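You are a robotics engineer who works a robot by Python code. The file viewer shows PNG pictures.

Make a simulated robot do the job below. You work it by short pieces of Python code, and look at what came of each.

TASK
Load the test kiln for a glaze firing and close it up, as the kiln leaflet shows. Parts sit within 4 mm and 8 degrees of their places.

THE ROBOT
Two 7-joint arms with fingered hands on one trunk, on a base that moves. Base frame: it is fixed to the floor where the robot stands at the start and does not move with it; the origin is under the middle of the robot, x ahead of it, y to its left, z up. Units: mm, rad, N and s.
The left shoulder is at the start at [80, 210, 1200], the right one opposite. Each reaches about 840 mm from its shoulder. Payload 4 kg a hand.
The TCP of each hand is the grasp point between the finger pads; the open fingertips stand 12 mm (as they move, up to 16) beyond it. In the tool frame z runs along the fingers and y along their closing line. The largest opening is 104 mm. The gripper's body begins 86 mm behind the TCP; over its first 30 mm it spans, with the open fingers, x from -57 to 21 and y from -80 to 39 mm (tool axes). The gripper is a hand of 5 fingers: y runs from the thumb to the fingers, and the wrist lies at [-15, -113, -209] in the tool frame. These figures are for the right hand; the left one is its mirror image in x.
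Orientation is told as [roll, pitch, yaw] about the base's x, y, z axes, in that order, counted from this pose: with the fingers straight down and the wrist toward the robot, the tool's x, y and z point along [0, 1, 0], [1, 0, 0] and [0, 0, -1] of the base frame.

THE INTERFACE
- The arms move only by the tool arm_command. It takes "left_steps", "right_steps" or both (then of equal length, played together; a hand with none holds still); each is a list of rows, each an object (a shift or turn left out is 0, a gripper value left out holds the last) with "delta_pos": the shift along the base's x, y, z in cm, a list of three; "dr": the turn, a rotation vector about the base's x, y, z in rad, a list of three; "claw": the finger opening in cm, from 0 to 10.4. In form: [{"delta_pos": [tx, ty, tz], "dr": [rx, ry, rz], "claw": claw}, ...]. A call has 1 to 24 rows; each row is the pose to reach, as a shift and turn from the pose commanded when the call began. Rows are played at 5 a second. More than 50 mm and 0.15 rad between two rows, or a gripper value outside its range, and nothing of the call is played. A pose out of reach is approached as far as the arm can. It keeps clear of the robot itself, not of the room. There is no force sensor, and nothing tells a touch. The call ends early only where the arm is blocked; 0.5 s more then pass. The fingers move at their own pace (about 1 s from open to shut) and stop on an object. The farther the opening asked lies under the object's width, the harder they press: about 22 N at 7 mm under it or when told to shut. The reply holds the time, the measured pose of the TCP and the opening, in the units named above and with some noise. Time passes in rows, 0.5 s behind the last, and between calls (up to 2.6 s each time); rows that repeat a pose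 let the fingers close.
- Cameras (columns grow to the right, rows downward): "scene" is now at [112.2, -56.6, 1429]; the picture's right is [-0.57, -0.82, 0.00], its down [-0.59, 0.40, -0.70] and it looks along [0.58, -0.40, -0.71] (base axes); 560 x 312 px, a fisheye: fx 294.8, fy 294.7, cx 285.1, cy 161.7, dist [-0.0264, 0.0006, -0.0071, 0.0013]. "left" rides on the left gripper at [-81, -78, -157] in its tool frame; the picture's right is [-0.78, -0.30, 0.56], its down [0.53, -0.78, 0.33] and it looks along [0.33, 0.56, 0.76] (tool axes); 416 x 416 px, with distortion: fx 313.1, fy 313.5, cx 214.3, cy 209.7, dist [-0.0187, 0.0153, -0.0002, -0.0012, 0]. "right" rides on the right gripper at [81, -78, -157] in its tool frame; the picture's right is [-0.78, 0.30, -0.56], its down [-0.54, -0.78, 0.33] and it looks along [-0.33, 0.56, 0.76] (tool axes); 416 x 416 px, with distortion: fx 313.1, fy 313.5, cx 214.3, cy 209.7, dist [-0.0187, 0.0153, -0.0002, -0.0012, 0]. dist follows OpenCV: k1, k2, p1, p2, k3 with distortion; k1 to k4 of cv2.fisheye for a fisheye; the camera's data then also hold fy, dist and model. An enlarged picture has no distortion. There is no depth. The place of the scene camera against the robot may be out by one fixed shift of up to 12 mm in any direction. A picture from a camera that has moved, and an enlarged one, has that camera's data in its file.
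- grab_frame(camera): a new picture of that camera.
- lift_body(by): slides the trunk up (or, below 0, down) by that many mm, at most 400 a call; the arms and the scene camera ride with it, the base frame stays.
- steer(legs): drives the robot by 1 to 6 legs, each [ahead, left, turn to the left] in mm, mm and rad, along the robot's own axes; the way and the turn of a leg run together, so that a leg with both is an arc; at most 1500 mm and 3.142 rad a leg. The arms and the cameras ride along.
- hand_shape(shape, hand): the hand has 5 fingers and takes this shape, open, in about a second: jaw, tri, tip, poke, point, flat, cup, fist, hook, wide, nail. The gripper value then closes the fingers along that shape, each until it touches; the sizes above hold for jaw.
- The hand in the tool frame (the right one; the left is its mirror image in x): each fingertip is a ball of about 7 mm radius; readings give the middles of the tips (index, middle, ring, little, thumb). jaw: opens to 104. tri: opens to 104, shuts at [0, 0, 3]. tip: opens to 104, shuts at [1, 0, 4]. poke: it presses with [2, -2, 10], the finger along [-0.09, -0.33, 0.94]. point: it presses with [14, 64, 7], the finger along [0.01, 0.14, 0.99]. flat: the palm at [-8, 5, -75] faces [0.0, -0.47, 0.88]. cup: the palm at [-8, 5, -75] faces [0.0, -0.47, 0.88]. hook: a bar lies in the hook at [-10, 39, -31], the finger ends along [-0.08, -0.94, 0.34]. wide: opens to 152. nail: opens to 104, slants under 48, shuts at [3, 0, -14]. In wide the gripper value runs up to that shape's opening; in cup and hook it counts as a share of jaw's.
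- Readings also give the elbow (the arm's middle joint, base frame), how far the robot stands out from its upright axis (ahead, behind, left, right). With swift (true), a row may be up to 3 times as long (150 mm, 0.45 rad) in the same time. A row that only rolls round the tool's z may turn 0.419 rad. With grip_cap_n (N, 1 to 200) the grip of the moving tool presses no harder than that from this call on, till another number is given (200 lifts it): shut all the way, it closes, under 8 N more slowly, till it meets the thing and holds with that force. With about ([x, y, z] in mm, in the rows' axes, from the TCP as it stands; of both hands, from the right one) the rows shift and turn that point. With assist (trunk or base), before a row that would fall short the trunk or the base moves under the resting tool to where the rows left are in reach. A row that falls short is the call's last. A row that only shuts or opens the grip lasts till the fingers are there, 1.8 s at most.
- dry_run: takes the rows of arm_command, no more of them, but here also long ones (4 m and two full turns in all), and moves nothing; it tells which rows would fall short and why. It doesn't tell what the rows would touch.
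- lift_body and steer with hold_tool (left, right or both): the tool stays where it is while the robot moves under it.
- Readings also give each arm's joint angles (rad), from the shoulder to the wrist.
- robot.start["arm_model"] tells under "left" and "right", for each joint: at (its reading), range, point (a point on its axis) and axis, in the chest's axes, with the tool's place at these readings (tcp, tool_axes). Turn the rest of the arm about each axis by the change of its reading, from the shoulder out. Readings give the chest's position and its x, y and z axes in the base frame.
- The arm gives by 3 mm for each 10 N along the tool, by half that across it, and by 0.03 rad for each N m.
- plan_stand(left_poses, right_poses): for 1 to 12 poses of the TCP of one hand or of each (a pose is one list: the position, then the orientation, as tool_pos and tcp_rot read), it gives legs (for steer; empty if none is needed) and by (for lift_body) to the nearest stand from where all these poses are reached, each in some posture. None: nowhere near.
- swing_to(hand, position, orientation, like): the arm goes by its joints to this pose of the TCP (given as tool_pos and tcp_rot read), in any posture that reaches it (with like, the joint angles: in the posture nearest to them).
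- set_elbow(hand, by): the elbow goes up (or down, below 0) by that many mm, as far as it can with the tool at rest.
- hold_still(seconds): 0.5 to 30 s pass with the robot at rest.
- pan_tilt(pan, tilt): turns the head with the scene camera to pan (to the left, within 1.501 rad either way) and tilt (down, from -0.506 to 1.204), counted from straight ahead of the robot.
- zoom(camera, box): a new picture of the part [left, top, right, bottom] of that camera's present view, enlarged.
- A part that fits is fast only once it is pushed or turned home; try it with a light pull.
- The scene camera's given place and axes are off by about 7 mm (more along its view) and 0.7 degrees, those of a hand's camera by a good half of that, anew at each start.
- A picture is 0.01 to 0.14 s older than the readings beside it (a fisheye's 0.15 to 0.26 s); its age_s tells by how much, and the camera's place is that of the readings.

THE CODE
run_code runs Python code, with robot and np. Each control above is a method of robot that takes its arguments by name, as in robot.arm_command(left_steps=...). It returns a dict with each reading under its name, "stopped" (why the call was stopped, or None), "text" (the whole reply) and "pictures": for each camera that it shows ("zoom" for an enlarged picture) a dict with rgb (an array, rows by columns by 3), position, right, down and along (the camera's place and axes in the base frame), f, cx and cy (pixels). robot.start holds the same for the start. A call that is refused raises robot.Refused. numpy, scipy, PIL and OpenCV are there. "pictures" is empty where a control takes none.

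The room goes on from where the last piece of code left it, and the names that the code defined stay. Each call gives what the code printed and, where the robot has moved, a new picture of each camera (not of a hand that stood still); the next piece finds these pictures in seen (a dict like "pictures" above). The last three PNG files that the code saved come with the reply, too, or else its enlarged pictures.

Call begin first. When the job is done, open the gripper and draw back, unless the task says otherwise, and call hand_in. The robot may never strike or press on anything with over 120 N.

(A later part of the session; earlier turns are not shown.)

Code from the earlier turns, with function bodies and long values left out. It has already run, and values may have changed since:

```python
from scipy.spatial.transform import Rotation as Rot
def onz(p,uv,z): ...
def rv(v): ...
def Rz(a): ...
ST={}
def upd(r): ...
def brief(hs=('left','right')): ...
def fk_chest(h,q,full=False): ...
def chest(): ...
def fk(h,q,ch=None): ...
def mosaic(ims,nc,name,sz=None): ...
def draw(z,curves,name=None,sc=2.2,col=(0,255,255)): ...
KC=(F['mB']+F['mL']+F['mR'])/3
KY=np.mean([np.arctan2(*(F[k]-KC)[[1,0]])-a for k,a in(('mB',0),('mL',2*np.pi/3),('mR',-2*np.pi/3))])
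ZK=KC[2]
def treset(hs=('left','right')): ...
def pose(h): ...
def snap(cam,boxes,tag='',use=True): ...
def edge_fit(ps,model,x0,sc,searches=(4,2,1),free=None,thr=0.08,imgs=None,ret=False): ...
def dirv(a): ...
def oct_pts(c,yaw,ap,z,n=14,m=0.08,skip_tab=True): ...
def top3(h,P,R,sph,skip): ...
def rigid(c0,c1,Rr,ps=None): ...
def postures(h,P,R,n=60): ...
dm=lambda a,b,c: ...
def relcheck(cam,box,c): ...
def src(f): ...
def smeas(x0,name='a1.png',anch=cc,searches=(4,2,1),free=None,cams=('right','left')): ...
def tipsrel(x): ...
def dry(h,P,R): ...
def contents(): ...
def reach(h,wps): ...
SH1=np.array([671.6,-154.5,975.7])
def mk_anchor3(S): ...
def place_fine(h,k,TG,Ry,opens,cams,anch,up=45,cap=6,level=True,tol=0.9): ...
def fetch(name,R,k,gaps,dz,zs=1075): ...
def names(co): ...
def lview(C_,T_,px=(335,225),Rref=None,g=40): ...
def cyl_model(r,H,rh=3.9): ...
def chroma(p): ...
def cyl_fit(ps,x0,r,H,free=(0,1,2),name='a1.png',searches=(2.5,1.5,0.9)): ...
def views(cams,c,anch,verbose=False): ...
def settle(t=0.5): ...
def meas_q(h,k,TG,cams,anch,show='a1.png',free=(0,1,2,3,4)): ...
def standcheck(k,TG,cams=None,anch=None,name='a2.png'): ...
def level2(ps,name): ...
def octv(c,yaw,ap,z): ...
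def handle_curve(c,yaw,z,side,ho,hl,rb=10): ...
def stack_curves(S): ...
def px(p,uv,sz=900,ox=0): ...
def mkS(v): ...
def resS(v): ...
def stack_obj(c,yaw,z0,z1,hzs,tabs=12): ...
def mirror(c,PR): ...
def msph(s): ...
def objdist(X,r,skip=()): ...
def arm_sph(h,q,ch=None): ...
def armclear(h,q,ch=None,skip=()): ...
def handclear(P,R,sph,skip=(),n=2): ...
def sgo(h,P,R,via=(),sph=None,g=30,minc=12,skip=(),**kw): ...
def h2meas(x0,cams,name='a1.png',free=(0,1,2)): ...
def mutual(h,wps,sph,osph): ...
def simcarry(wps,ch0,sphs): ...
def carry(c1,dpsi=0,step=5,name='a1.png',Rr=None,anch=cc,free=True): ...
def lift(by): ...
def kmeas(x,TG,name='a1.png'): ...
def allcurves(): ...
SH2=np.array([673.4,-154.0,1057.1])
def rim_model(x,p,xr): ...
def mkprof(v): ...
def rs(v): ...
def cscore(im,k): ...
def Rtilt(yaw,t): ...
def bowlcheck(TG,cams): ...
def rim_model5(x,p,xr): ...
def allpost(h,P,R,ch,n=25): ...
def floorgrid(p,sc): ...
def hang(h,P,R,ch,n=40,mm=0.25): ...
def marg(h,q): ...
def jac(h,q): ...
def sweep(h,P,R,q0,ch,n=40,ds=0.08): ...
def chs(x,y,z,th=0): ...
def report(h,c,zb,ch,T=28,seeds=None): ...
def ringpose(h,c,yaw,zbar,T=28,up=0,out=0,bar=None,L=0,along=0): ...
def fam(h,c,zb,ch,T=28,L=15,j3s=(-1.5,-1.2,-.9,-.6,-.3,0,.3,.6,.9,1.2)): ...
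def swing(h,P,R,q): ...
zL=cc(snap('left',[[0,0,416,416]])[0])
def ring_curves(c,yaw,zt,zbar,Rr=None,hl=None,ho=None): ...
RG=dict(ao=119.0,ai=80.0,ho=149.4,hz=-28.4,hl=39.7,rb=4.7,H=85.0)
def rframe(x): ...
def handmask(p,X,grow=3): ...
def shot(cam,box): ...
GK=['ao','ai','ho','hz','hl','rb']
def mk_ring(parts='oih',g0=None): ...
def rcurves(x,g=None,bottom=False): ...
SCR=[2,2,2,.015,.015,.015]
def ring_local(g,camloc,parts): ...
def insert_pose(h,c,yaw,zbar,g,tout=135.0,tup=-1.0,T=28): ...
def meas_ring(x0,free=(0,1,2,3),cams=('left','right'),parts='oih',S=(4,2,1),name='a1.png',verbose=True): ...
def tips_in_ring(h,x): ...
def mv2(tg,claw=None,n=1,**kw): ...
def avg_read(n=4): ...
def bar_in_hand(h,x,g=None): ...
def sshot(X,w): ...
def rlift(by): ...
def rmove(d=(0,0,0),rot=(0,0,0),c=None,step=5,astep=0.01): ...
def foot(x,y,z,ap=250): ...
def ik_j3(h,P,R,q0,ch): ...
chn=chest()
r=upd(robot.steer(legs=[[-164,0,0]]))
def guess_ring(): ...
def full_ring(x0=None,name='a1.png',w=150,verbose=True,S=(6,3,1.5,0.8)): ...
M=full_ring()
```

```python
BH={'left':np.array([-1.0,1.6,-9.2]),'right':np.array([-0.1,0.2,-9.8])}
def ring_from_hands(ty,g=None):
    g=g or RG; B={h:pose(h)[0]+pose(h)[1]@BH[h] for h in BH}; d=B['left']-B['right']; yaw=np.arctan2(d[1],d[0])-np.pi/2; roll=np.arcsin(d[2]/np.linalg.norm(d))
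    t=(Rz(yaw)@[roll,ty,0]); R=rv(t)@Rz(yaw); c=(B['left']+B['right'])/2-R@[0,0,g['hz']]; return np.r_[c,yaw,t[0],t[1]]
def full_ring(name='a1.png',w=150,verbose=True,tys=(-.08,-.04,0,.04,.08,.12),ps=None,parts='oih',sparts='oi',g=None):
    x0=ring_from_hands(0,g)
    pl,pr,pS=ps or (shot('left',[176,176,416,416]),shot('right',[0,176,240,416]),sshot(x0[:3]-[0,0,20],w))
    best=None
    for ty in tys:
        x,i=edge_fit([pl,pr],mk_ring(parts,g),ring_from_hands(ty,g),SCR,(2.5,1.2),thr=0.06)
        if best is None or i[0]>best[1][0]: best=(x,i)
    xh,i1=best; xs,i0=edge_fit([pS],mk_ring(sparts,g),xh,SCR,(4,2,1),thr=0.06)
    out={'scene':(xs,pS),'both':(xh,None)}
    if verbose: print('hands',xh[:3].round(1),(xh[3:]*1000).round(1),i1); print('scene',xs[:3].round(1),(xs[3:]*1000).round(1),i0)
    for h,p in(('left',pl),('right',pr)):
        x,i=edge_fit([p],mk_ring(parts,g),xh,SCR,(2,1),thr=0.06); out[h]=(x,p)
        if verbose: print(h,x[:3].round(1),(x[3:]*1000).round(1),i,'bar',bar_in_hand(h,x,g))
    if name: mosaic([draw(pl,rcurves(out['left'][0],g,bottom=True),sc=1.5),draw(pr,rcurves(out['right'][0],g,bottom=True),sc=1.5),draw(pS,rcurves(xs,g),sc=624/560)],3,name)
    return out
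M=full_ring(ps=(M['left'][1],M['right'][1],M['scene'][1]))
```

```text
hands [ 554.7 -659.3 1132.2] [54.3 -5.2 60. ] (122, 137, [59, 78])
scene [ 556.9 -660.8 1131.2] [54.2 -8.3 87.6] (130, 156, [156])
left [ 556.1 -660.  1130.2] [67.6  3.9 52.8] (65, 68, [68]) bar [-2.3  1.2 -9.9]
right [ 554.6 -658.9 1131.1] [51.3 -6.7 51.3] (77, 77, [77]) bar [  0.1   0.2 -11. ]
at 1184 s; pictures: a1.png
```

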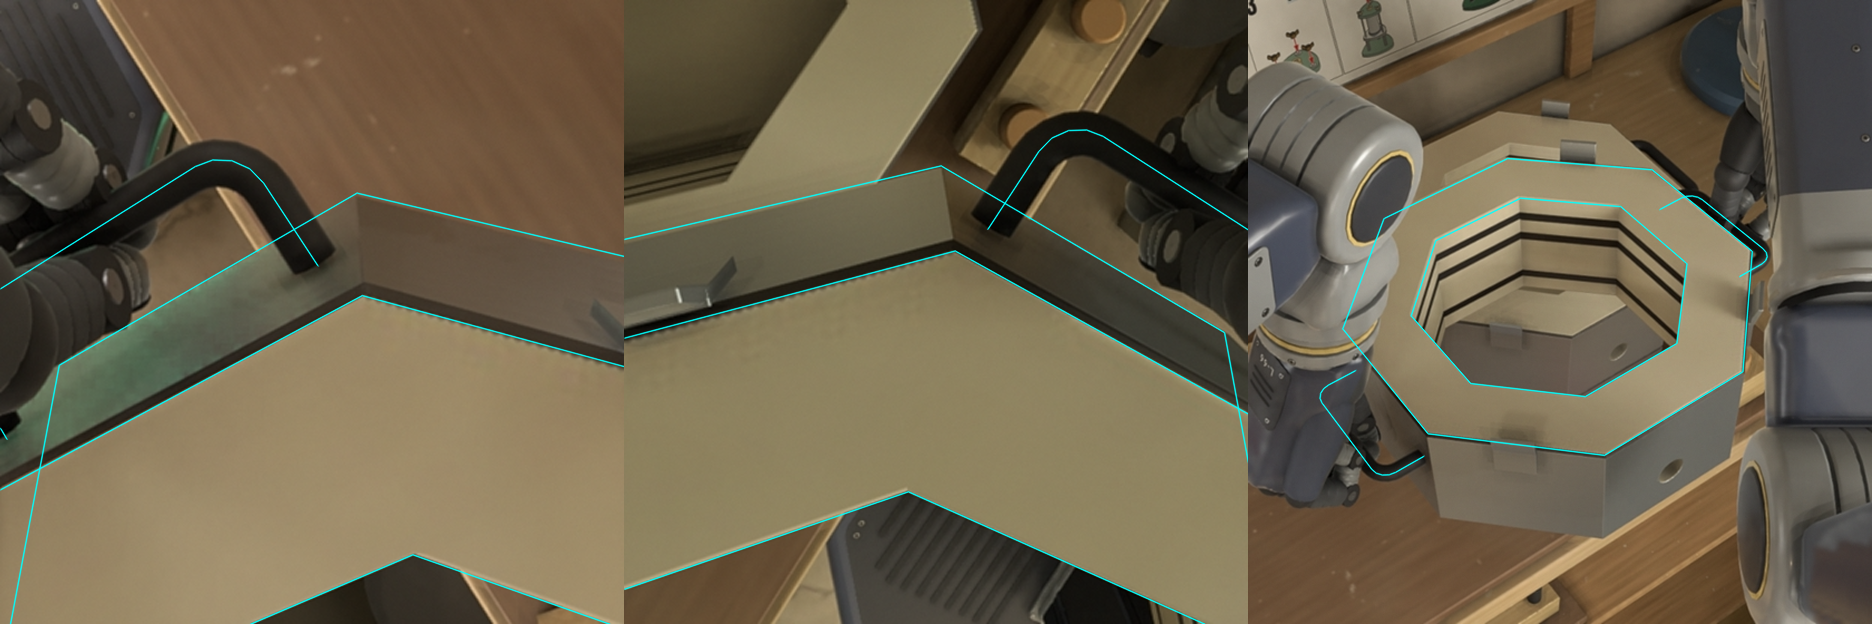

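```python
rmove((60,100,10),rot=(0,-0.05,0),step=10,astep=0.01); 
rmove((45,100,25),step=10); avg_read(2); brief()
upd(robot.pan_tilt(pan=-0.2,tilt=0.85)); settle()
M=full_ring(); print(ST['left_fingertips'],ST['right_fingertips'])
```

```text
note left reading off by [-3.505  1.634  0.794] [ 1.038 -1.795  4.367]
left [644.0, -315.4, 1128.4] [-0.063, 0.492, 1.607] gap 0.0 q [0.164, 1.178, -1.283, 1.084, 0.949, -1.707, 2.478] elb [422.8, -79.8, 1345.1]
right [665.7, -602.7, 1126.6] [0.043, 0.491, -1.491] gap 0.3 q [0.091, 0.82, -0.031, 1.105, -0.133, -1.857, 1.405] elb [361.4, -583.1, 1244.2]
t 1191.0 base [73.5, -355.3, -0.0] chest [84.4, -355.1, 1462.7] stopped None
hands [ 656.5 -457.7 1166.2] [64.   3.5 -2.3] (117, 149, [69, 80])
scene [ 659.7 -458.5 1167.5] [66.3  3.3 20.5] (199, 235, [235])
left [ 657.9 -457.7 1165.4] [ 76.4  15.3 -15.6] (68, 68, [68]) bar [ -4.    1.3 -11.2]
right [ 657.  -458.2 1167.2] [ 59.9   6.  -13.8] (79, 80, [80]) bar [  0.7  -0.3 -10.5]
[[-8.8, 3.0, 3.9], [9.1, -3.9, 0.8], [24.7, -4.9, -64.7], [37.9, -5.7, -70.5], [-0.4, -5.1, 3.0]] [[9.5, 3.3, 3.7], [-8.8, -4.8, 1.2], [-25.1, -3.7, -65.2], [-37.5, -5.2, -70.3], [2.6, -5.8, 2.9]]
at 1193 s; pictures: scene, right, left, a1.png
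```

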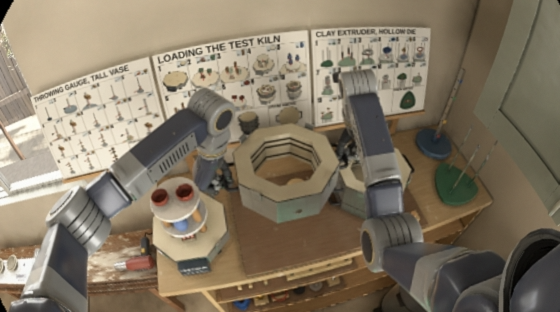

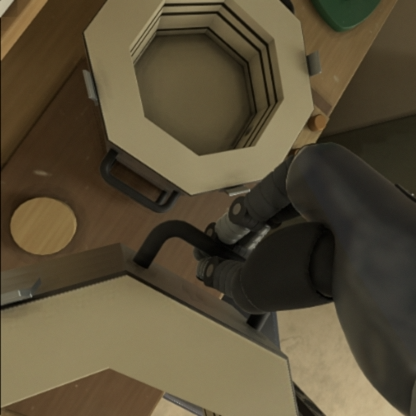

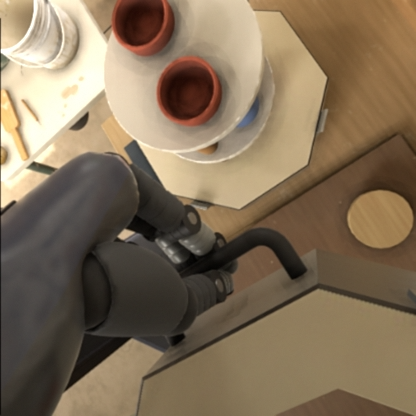

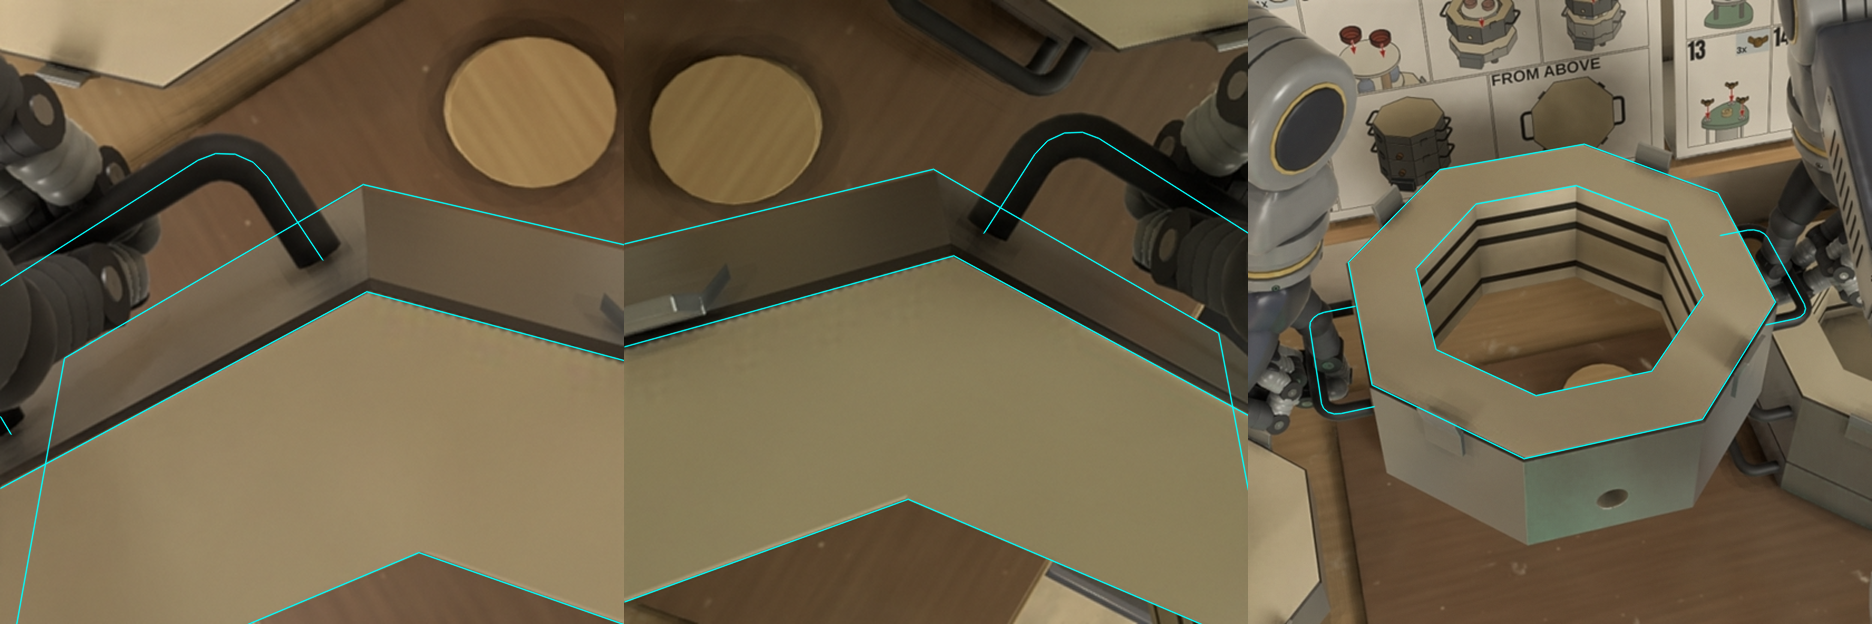

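```python
_ring_local0=ring_local
def ring_local(g,camloc,parts):
    base=''.join(c for c in parts if c in 'oih'); X,T,O,pol=[[a] for a in _ring_local0(g,camloc,base)] if base else ([],[],[],[])
    def add(a,b,c,d): X.append(a);T.append(b);O.append(c);pol.append(np.full(len(a),d))
    if 'b' in parts: a,b,c=oct_pts((0,0),0,120,-g['H'],n=24,skip_tab=False); add(a,b,c-[0,0,1.],0)
    if 'v' in parts:
        for v in octv((0,0),0,120,0)[:8]:
            a=v+np.outer(np.linspace(6,g['H']-5,14),[0,0,-1.]); t=np.cross([0,0,1.],v); add(a,np.tile([0,0,1.],(14,1)),np.tile(t/np.linalg.norm(t),(14,1)),0)
    return np.concatenate(X),np.concatenate(T),np.concatenate(O),np.concatenate(pol)
def mk_ring(parts='oih',g0=None):
    def model(x,p,xr):
        g=dict(g0 or RG); 
        if len(x)>6: g.update(zip(GK,x[6:]))
        c,R=rframe(x); X,T,O,pol=ring_local(g,R.T@(p['position']-c),parts)
        key=(parts,tuple(xr))
        if p.get('mk',(None,))[0]!=key:
            cr,Rr=rframe(xr); gr=dict(g0 or RG)
            if len(xr)>6: gr.update(zip(GK,xr[6:]))
            cl=Rr.T@(p['position']-cr); Xl=ring_local(gr,cl,parts)[0]; ok=handmask(p,cr+Xl@Rr.T)
            N=np.array([dirv(i*np.pi/4) for i in range(8)]); low=Xl[:,2]<-3; d=cl-Xl; d/=np.linalg.norm(d,axis=1)[:,None]
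            hid=np.zeros(len(Xl),bool)
            for s in(8,15,25,40,60,90,130):
                Q=Xl+d*s; hid|=((Q@N.T).max(1)<120.6)&(Q[:,2]<1)
            ok&=~(low&hid)
            p['mk']=(key,ok)
        ok=p['mk'][1]
        return (c+X@R.T)[ok],(T@R.T)[ok],(O@R.T)[ok],pol[ok]
    return model
GK=['ao','ai','ho','hz','hl','rb','H']
for nm in('left','right','scene'):
    p=M[nm][1]; x,i=edge_fit([p],mk_ring('oihbv' if nm!='scene' else 'oibv'),np.r_[M[nm][0],[RG[k] for k in GK]],SCR+[1]*7,(3,1.5,0.8),thr=0.05,free=[0,1,2,3,4,5,12]); print(nm,x[:3].round(1),(x[3:6]*1000).round(1),x[12],i)
    x,i=edge_fit([p],mk_ring('oihbv' if nm!='scene' else 'oibv'),M[nm][0],SCR,(3,1.5,0.8),thr=0.05); print(nm,x[:3].round(1),(x[3:6]*1000).round(1),i)
draw(M['scene'][1],rcurves(x,bottom=True),'a1.png',sc=2)
```

```text
left [ 657.2 -457.6 1165.7] [68.2 12.7 -4.1] 85.0222251797336 (104, 104, [104])
left [ 657.2 -457.6 1165.6] [68.4 12.8 -4.1] (104, 104, [104])
right [ 656.7 -458.3 1167.4] [64.6  4.5 -4.5] 83.05622090394812 (110, 110, [110])
right [ 656.6 -458.3 1167.6] [65.5  6.6 -1.3] (109, 110, [110])
scene [ 658.9 -458.4 1168.5] [66.2  6.7 23. ] 83.95052477014119 (304, 347, [347])
scene [ 659.9 -458.5 1167.3] [66.6  1.1 20. ] (286, 337, [337])
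at 1193 s; pictures: a1.png
```

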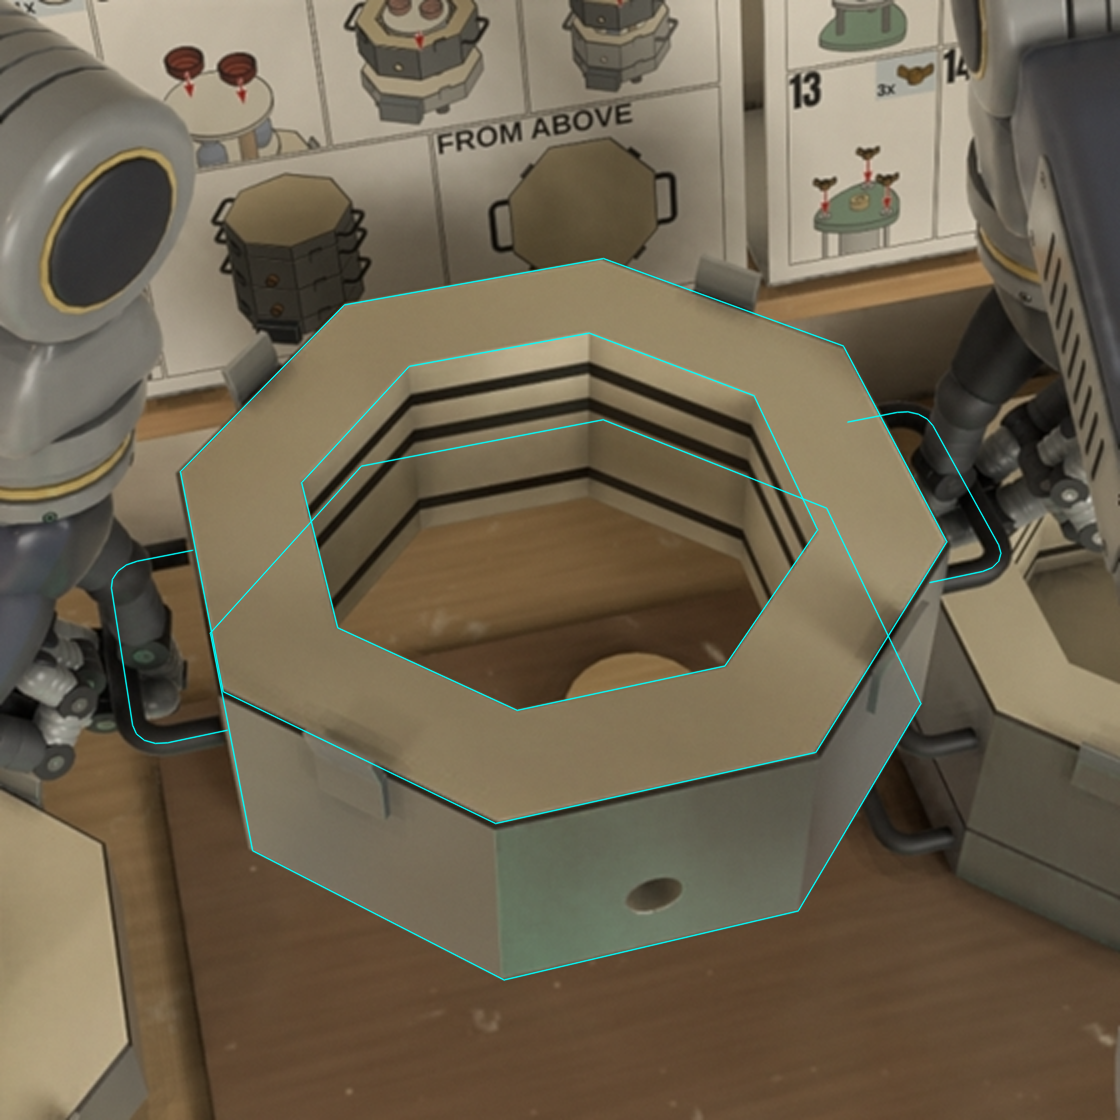

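```python
RG['H']=84.5
rmove((14,70,16),step=10); avg_read(2); brief()
M=full_ring(parts='oihbv',sparts='oibv',tys=(-.03,0,.03),name=None)
x=M['both'][0]; print('bottom z',x[2]-84.5-130*np.hypot(x[4],x[5]))
assert x[2]-84.5-130*np.hypot(x[4],x[5])>1091
d=np.array([SH2[0]-1,SH2[1]])-x[:2]; print(d)
r=upd(robot.steer(legs=[[0,float(d[1]),0]])); assert not r['stopped']; avg_read(2); brief()
upd(robot.pan_tilt(pan=0.0,tilt=0.85)); settle()
M=full_ring(parts='oihbv',sparts='oibv',tys=(-.03,0,.03,.06),w=170)
```

```text
note right reading off by [-0.798  3.166  3.089] [-3.688 -2.897 -0.617]
left [659.7, -243.3, 1144.4] [-0.061, 0.49, 1.613] gap 0.0 q [0.337, 1.208, -1.288, 1.127, 0.97, -1.719, 2.349] elb [409.9, -37.4, 1350.3]
right [679.2, -529.8, 1144.2] [0.043, 0.489, -1.492] gap 0.3 q [-0.054, 0.892, -0.037, 1.049, -0.136, -1.895, 1.546] elb [377.9, -553.7, 1258.3]
t 1195.9 base [73.5, -355.3, -0.0] chest [83.9, -354.0, 1461.1] stopped None
hands [ 671.9 -385.8 1184.8] [ 58.2  -0.  -16.2] (177, 202, [100, 102])
scene [ 674.2 -386.3 1185. ] [57.4 -0.6 -2.1] (298, 349, [349])
left [ 672.1 -386.2 1183.6] [ 59.2   4.9 -12. ] (99, 101, [101]) bar [ -4.5   0.5 -11.5]
right [ 672.  -385.3 1183.6] [ 56.4  -4.6 -13.6] (102, 102, [102]) bar [  1.   -0.6 -10.8]
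bottom z 1098.2317232965324
[  0.529 231.757]
left [660.7, -8.2, 1144.1] [-0.062, 0.493, 1.613] gap 0.0 q [0.339, 1.206, -1.288, 1.127, 0.97, -1.719, 2.347] elb [411.5, 199.0, 1349.0]
right [680.7, -294.8, 1144.1] [0.045, 0.489, -1.49] gap 0.3 q [-0.056, 0.888, -0.037, 1.052, -0.136, -1.895, 1.548] elb [377.1, -320.6, 1257.5]
t 1199.3 base [75.7, -116.1, -0.001] chest [84.3, -121.0, 1462.3] stopped None
hands [ 672.7 -150.6 1184.3] [63.5 -0.1  4.6] (188, 207, [94, 113])
scene [ 673.4 -150.6 1184.9] [63.4  0.   1.2] (293, 344, [344])
left [ 673.  -150.8 1183.7] [65.5  2.5  9.7] (91, 97, [97]) bar [ -3.7   0.3 -11.7]
right [ 673.  -150.3 1183.6] [60.2 -2.4  6.1] (112, 113, [113]) bar [  1.1  -0.1 -10.9]
at 1201 s; pictures: scene, right, left, a1.png
```

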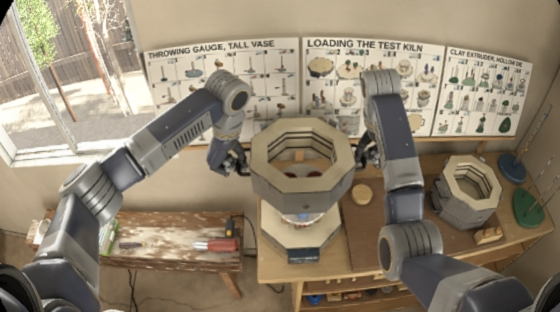

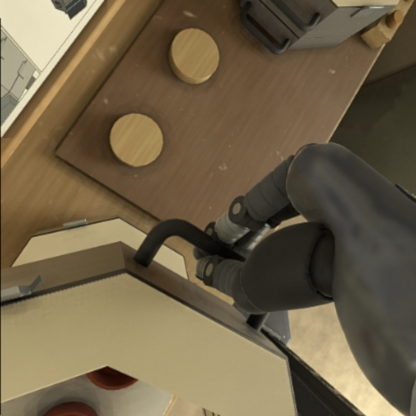

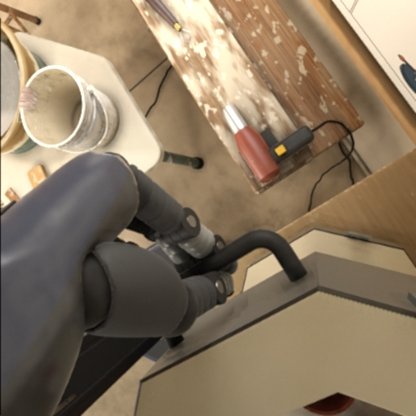

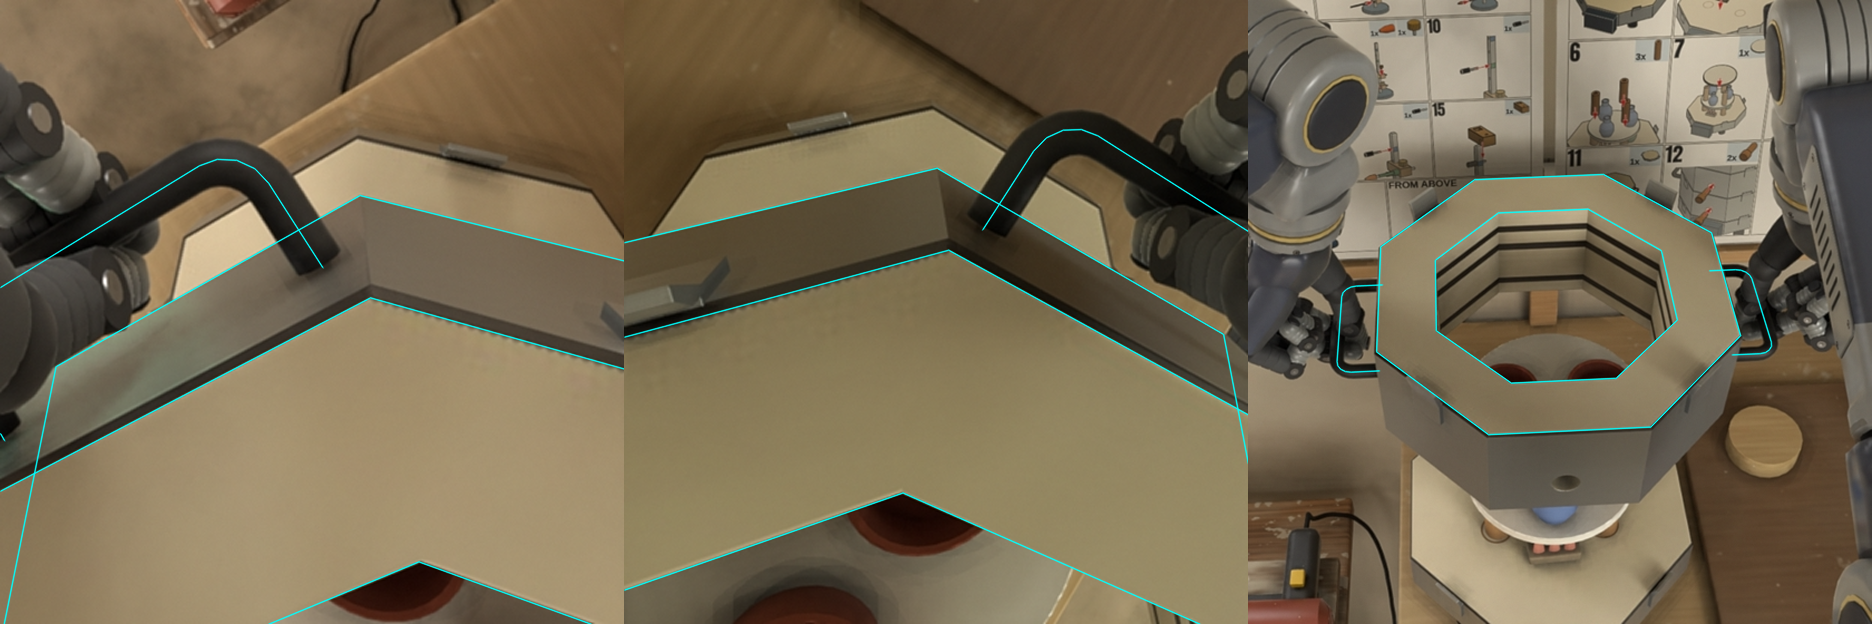

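```python
NO=np.array([dirv(i*np.pi/4) for i in range(8)])
def hidden_by_ring(C,X,xr_,H=84.5,ai=79,m=2.0):
    c,R=rframe(xr_); Xl=(X-c)@R; cl=R.T@(C-c); hid=np.zeros(len(X),bool)
    for z in np.linspace(-H,0,8):
        t=(z-Xl[:,2])/(cl[2]-Xl[:,2]); Q=Xl+(cl-Xl)*t[:,None]; a=(Q@NO.T).max(1); hid|=(t>0)&(a<121+m)&(a>ai-m)
    for sd in(1,-1):
        t=(RG['hz']-Xl[:,2])/(cl[2]-Xl[:,2]); Q=Xl+(cl-Xl)*t[:,None]
        hc=handle_curve((0,0),0,RG['hz'],sd,RG['ho'],RG['hl']); P=np.concatenate([a+(b-a)*np.linspace(0,1,12)[:,None] for a,b in zip(hc[:-1],hc[1:])])
        hid|=(t>0)&(np.linalg.norm(Q[:,None]-P,axis=2).min(1)<8)
    return hid
def hidden_by_disc(C,X,S,r=74):
    hid=np.zeros(len(X),bool)
    for z in(S[2],S[2]-8):
        t=(z-X[:,2])/(C[2]-X[:,2]); Q=X+(C-X)*t[:,None]; hid|=(t>0.005)&(np.hypot(Q[:,0]-S[0],Q[:,1]-S[1])<r)
    return hid
def mk_under(xring,discs,H=84.5,ai=79):
    """top outer edge of the part lying under the held one: x=(cx,cy,z,yaw)"""
    def model(x,p,xr):
        X,T,O=oct_pts(x[:2],x[3],RG['ao'],x[2],n=28); key=('u',tuple(xr))
        if p.get('mk',(None,))[0]!=key:
            Xr=oct_pts(xr[:2],xr[3],RG['ao'],xr[2],n=28)[0]; ok=handmask(p,Xr)&~hidden_by_ring(p['position'],Xr,xring,H,ai)
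            for S in discs: ok&=~hidden_by_disc(p['position'],Xr,S)
            p['mk']=(key,ok)
        ok=p['mk'][1]; return X[ok],T[ok],O[ok],np.full(ok.sum(),-1)
    return model
def mk_shelf(xring,above=()):
    def model(x,p,xr):
        a=np.linspace(0,2*np.pi,180,endpoint=False); O=np.c_[np.cos(a),np.sin(a),0*a]; T=np.c_[-np.sin(a),np.cos(a),0*a]
        near=O@(p['position']-np.array(xr[:3]))>72; dz=np.where(near,-8.0,0)[:,None]*np.array([0,0,1.])
        X=np.array(x[:3])+72*O+dz; key=('s',tuple(xr))
        if p.get('mk',(None,))[0]!=key:
            Xr=np.array(xr[:3])+72*O+dz; ok=handmask(p,Xr)&~hidden_by_ring(p['position'],Xr,xring)
            for S in above: ok&=~hidden_by_disc(p['position'],Xr,S)
            p['mk']=(key,ok)
        ok=p['mk'][1]; return X[ok],T[ok],O[ok],np.zeros(ok.sum())
    return model
def rel_under(M,x0,discs,name='a2.png',H=84.5,ai=79,shelf=True):
    ims=[]; out={}
    for nm in('left','right','scene'):
        xr_,p=M[nm]; x,i=edge_fit([p],mk_under(xr_,discs,H,ai),x0,[2,2,2,.015],(5,2.5,1.2),free=[0,1,3],thr=0.06) 
        c,R=rframe(xr_); b=c+R@[0,0,-H]; out[nm]=np.r_[x[:2]-b[:2],x[3]-xr_[3],b[2]-x[2]]; cur=[octv(x[:2],x[3],RG['ao'],x[2])]
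        s=''
        if shelf and nm=='scene':
            xs,j=edge_fit([p],mk_shelf(xr_),np.array(SH2,float),[2,2,2],(4,2,1),free=[0,1],thr=0.05); s=f'shelf {xs.round(1)} {j} rel {(xs[:2]-b[:2]).round(1)}'
            a=np.linspace(0,2*np.pi,60); cur.append(xs+72*np.c_[np.cos(a),np.sin(a),0*a])
        print(nm,'under',x[:3].round(1),round(x[3]*1000,1),i,'-> move',out[nm][:2].round(1),'yaw',round(out[nm][2]*1000,1),'height',out[nm][3].round(1),s)
        ims.append(draw(p,cur,sc=624/p['rgb'].shape[0]))
    if name: mosaic(ims,3,name)
    return out
U=rel_under(M,np.r_[KC[:2],ZK,KY],[SH1,SH2])
```

```text
left under [ 670.1 -154.2  919.4] 63.3 (38, 45, [45]) -> move [-2.1 -3.6] yaw -2.2 height 179.9 
right under [ 670.8 -154.4  919.4] 63.0 (41, 48, [48]) -> move [-1.8 -3.9] yaw 2.8 height 179.7 
scene under [ 671.2 -154.2  919.4] 63.4 (77, 77, [77]) -> move [-2.1 -3.6] yaw 0.1 height 181.0 shelf [ 673.3 -154.4 1057.1] (48, 53, [53]) rel [-0.  -3.8]
at 1201 s; pictures: a2.png
```

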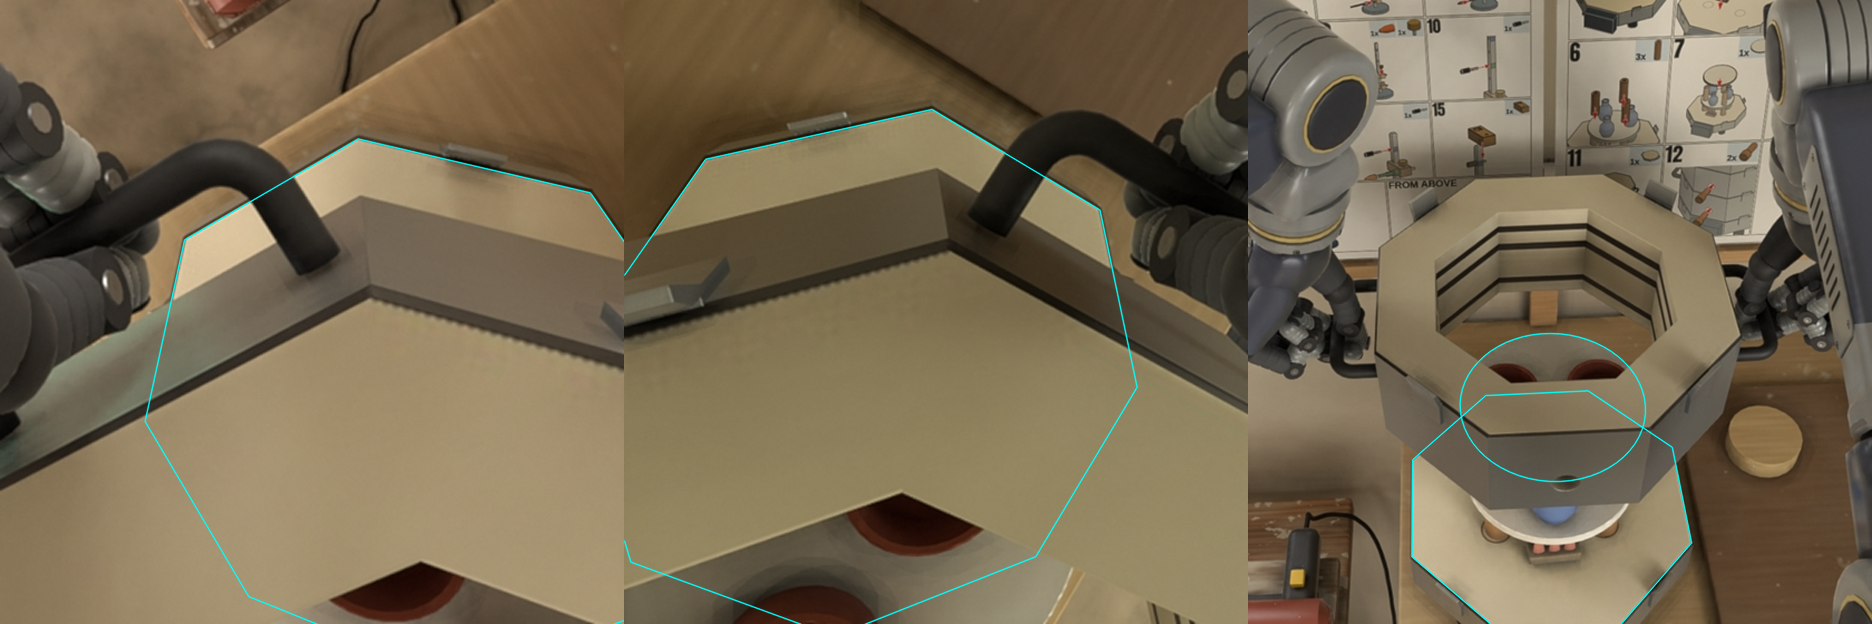

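```python
rmove((-1.3,-3.7,0)); rlift(-32); avg_read(2)
BH={h:bar_in_hand(h,M[h][0]) for h in('left','right')} if False else {'left':np.array([-3.7,0.3,-11.5]),'right':np.array([1.1,-0.1,-10.9])}
M=full_ring(parts='oihbv',sparts='oibv',tys=(-.02,.01),w=170,name=None)
U=rel_under(M,np.r_[KC[:2],ZK,KY],[SH1,SH2])
```

```text
hands [ 669.8 -153.9 1151.7] [ 56.    2.  -20.9] (198, 215, [94, 121])
scene [ 671.8 -154.6 1153.3] [ 59.8   0.6 -16.5] (308, 359, [359])
left [ 670.5 -153.8 1152.5] [ 60.8   3.2 -18.8] (94, 95, [95]) bar [ -4.3   0.4 -12.1]
right [ 669.8 -154.1 1152.1] [ 57.2   0.8 -18.3] (120, 120, [120]) bar [  0.9   0.  -10.9]
left under [ 669.8 -153.   919.4] 62.0 (34, 38, [38]) -> move [-2.2  0.5] yaw 1.2 height 148.6 
right under [ 669.3 -153.7  919.4] 63.6 (40, 44, [44]) -> move [-2.   0.3] yaw 6.4 height 148.2 
scene under [ 671.1 -154.2  919.4] 62.4 (81, 102, [102]) -> move [-2.1  0.3] yaw 2.6 height 149.4 shelf [ 673.3 -154.4 1057.1] (44, 55, [55]) rel [0.1 0.1]
at 1204 s; pictures: scene, right, left, a2.png
```

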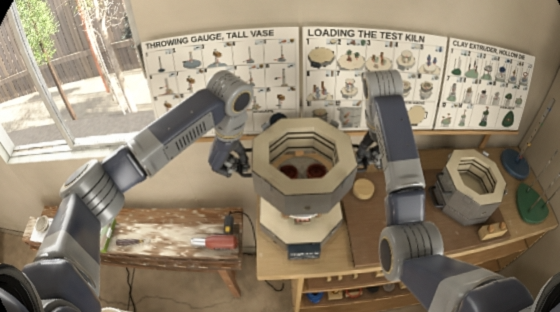

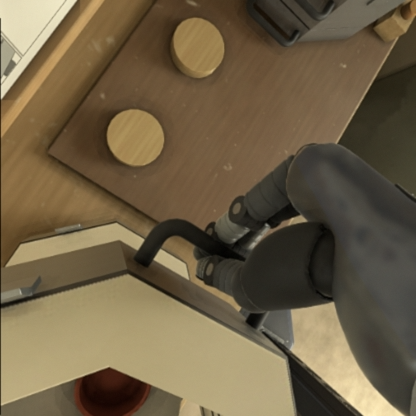

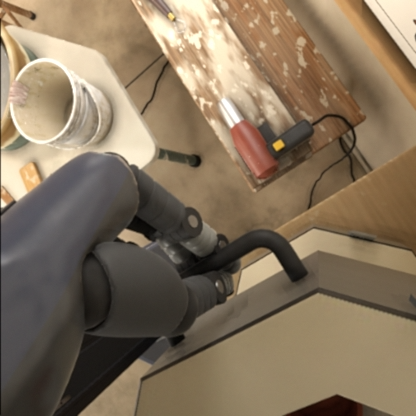

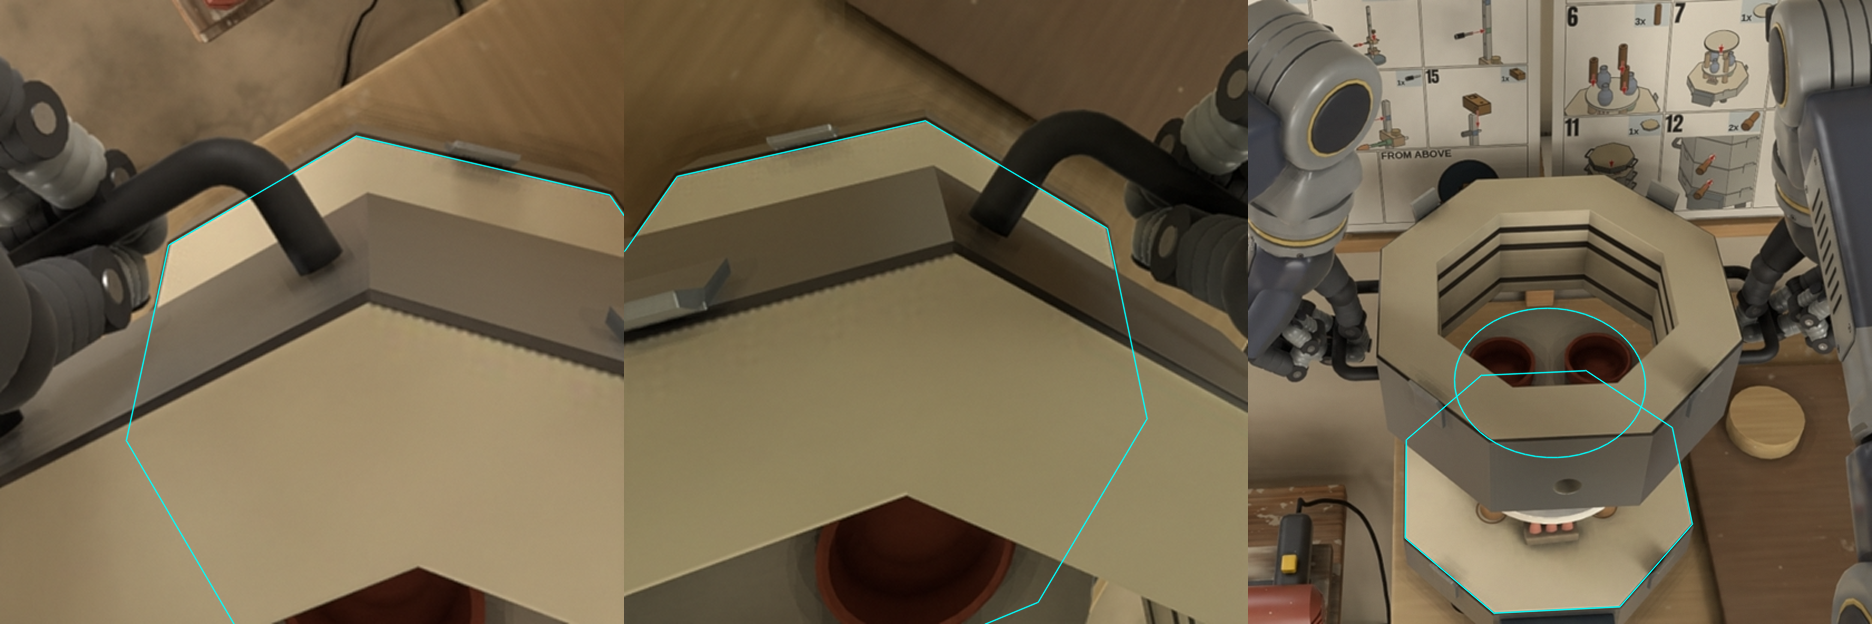

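```python
rmove((0,0,0),rot=(0,0.012,0.003))
for dz in(-35,-40):
    rlift(dz); avg_read(2)
    M=full_ring(parts='oihbv',sparts='oibv',tys=(-.02,.01),w=170,name=None,verbose=False); print('ring',M['both'][0][:3].round(1),(M['both'][0][3:]*1000).round(1))
    U=rel_under(M,np.r_[KC[:2],ZK,KY],[SH1,SH2])
    m=np.mean([U[k] for k in U],0); assert abs(m[0]+1)<3 and abs(m[1])<2.5,m
```

```text
ring [ 669.6 -154.9 1117.9] [59.2 -0.5 -7.8]
left under [ 670.1 -153.8  919.4] 62.1 (32, 32, [32]) -> move [-0.2  1.2] yaw 0.3 height 113.3 
right under [ 670.7 -153.9  919.4] 61.3 (34, 37, [37]) -> move [0.3 1. ] yaw 5.1 height 114.0 
scene under [ 670.6 -154.4  919.4] 61.6 (73, 90, [90]) -> move [0.3 1.1] yaw 0.2 height 114.1 shelf [ 672.9 -154.9 1057.1] (62, 81, [81]) rel [2.6 0.7]
ring [ 669.1 -154.5 1077. ] [59.8 -1.4  9.3]
left under [ 669.1 -152.7  919.4] 62.8 (28, 28, [28]) -> move [1.1 1.2] yaw 2.3 height 74.3 
right under [ 670.  -153.8  919.4] 59.9 (32, 32, [32]) -> move [1.4 1. ] yaw 4.8 height 74.1 
scene under [ 671.1 -154.4  919.4] 61.6 (61, 77, [77]) -> move [-0.1  1. ] yaw 2.5 height 73.3 shelf [ 673.3 -154.9 1057.1] (86, 99, [99]) rel [2.1 0.4]
at 1210 s; pictures: scene, right, left, a2.png
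```

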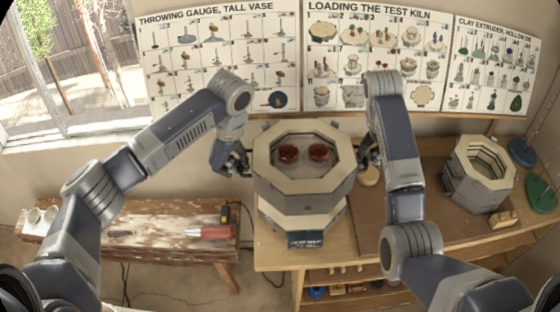

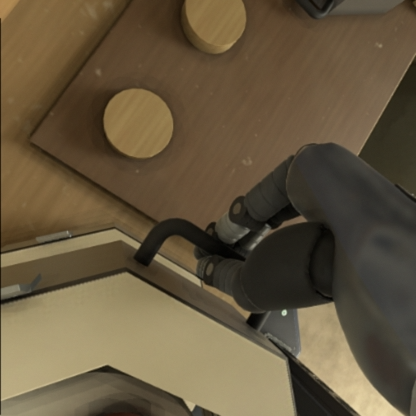

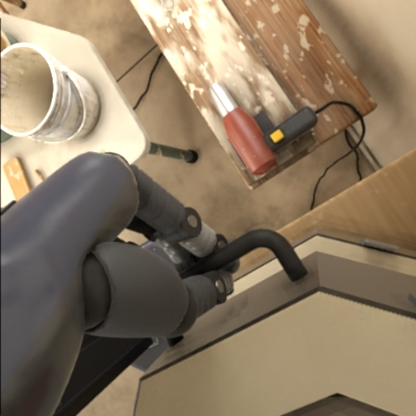

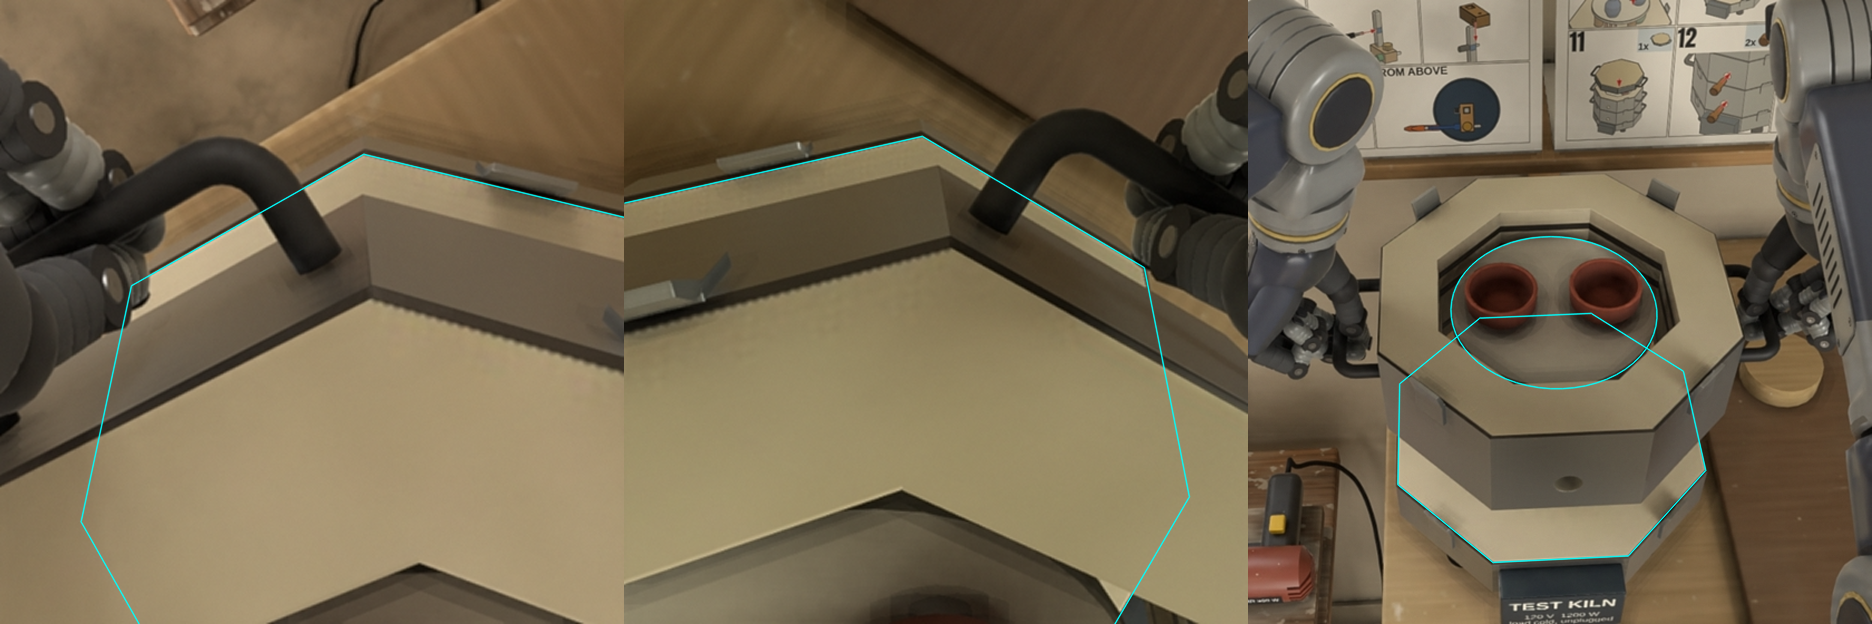

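```python
def step_down(dz,x0,discs,corr_=True,name='a2.png',**kw):
    global M,U
    rlift(dz); avg_read(2)
    M=full_ring(parts='oihbv',sparts='oibv',tys=(-.02,.01),w=170,name=None,verbose=False); print('ring',M['both'][0][:3].round(1),(M['both'][0][3:]*1000).round(1))
    U=rel_under(M,x0,discs,name=name,**kw); return np.median([U[k] for k in U],0)
rmove((0.6,0.9,0))
m=step_down(-30,np.r_[KC[:2],ZK,KY],[SH1,SH2]); assert np.abs(m[:2]).max()<3
m=step_down(-26,np.r_[KC[:2],ZK,KY],[SH1,SH2]); print(m)
```

```text
ring [ 669.5 -153.2 1049.7] [58.  -0.1  6.2]
left under [ 669.1 -153.3  919.4] 61.3 (22, 22, [22]) -> move [-0.2  0.4] yaw -0.2 height 44.2 
right under [ 669.3 -152.9  919.4] 61.6 (23, 23, [23]) -> move [0.3 0. ] yaw 6.4 height 43.8 
scene under [ 671.1 -154.3  919.4] 61.5 (49, 69, [69]) -> move [0.5 0.1] yaw 2.6 height 44.8 shelf [ 673.8 -154.9 1057.1] (155, 173, [173]) rel [ 3.2 -0.4]
ring [ 670.2 -153.9 1021.4] [ 58.7 -10.6  41.2]
left under [ 670.6 -154.3  919.4] 60.3 (0, 0, []) -> move [ 2.8 -1. ] yaw -1.9 height 17.6 
right under [ 670.6 -152.6  919.4] 63.1 (0, 0, []) -> move [4.1 2.4] yaw 5.9 height 17.2 
scene under [ 671.1 -154.8  919.4] 58.6 (45, 53, [53]) -> move [ 2.7 -0.3] yaw 0.2 height 18.8 shelf [ 674.  -154.8 1057.1] (127, 173, [173]) rel [ 5.6 -0.4]
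[ 2.765 -0.35   0.    17.588]
at 1214 s; pictures: scene, right, left, a2.png
```

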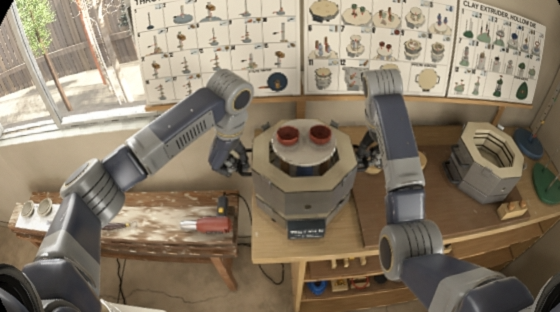

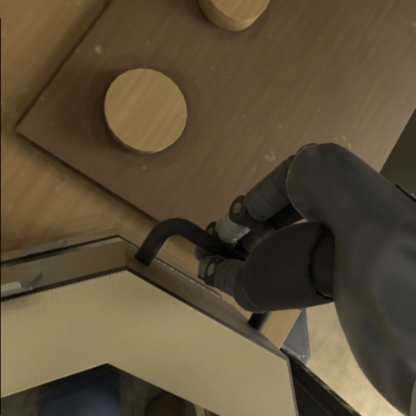

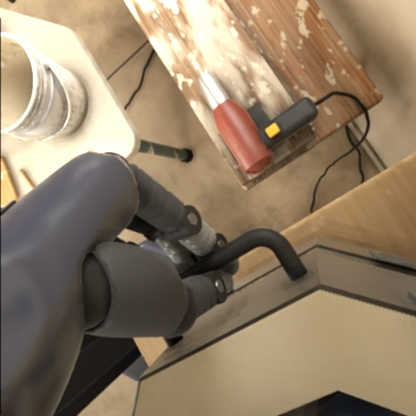

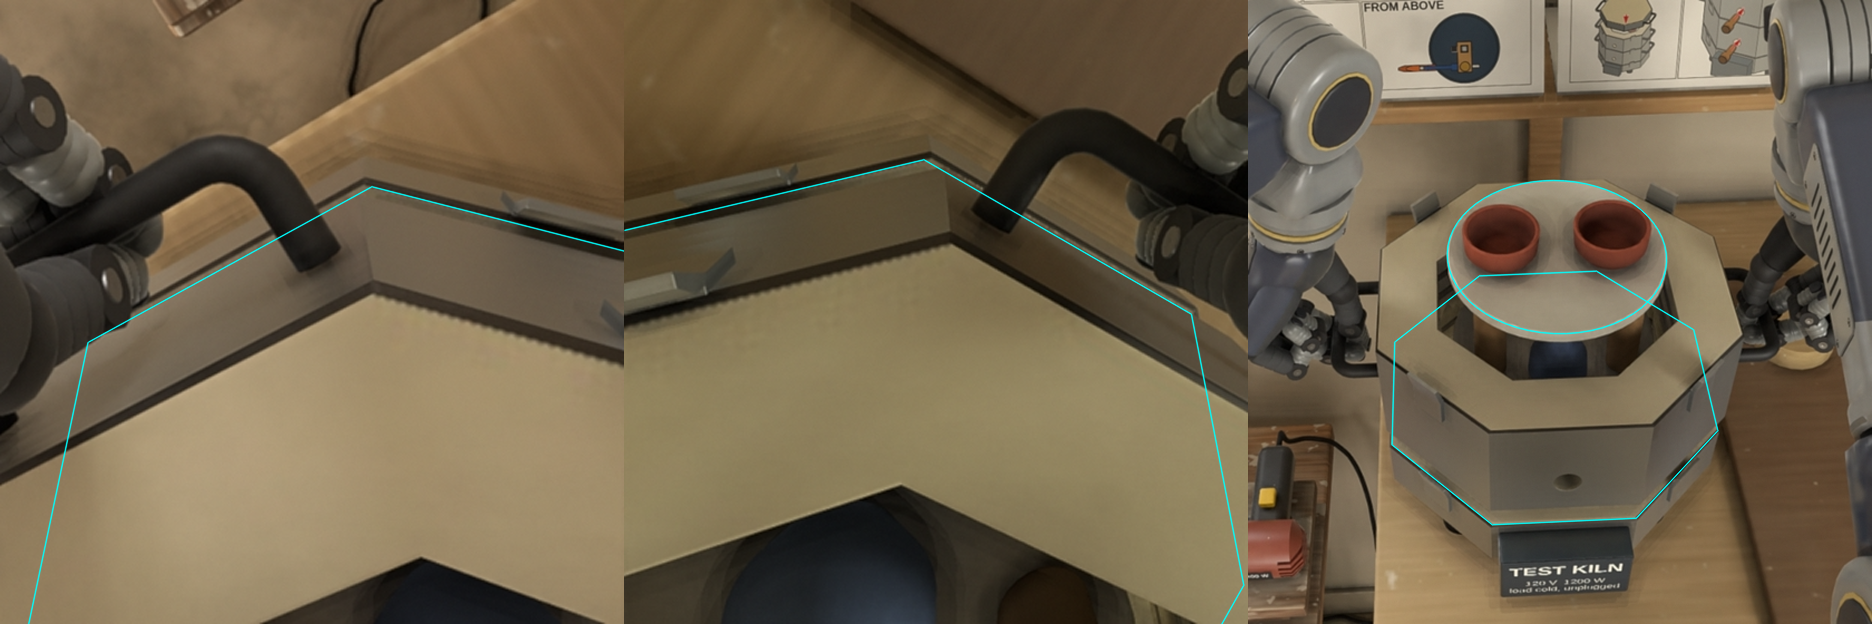

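```python
for i in range(3):
    avg_read(2)
    M=full_ring(parts='oihbv',sparts='oibv',tys=(-.02,.01,.04),w=170,name=None,verbose=False); print('ring',M['both'][0][:3].round(1),(M['both'][0][3:]*1000).round(1),(M['scene'][0][3:]*1000).round(1),ST['left_fingertips'][:2],ST['right_fingertips'][:2])
z1=snap('left',[[270,190,416,336]])[0]; z2=snap('right',[[0,190,146,336]])[0]; z3=sshot([620,-153,930],90)
mosaic([z1,z2,z3],3,'a1.png',sz=620)
```

```text
ring [ 669.4 -153.9 1021.5] [ 58.2 -10.5  20.9] [56.6 -1.1 23.8] [[-9.3, 2.8, 3.9], [8.8, -4.4, -0.5]] [[8.4, 1.5, 3.7], [-10.0, -3.7, 0.1]]
ring [ 669.3 -153.9 1021.3] [ 58.3 -10.5  17.7] [56.4  0.3 16.2] [[-9.3, 2.8, 3.9], [8.8, -4.4, -0.5]] [[8.4, 1.5, 3.7], [-10.0, -3.7, 0.1]]
ring [ 669.2 -153.9 1021.4] [57.9 -9.  13.1] [56.6 -0.2 17.1] [[-9.3, 2.8, 3.9], [8.8, -4.4, -0.5]] [[8.4, 1.5, 3.7], [-10.0, -3.7, 0.1]]
at 1218 s; pictures: scene, a1.png
```

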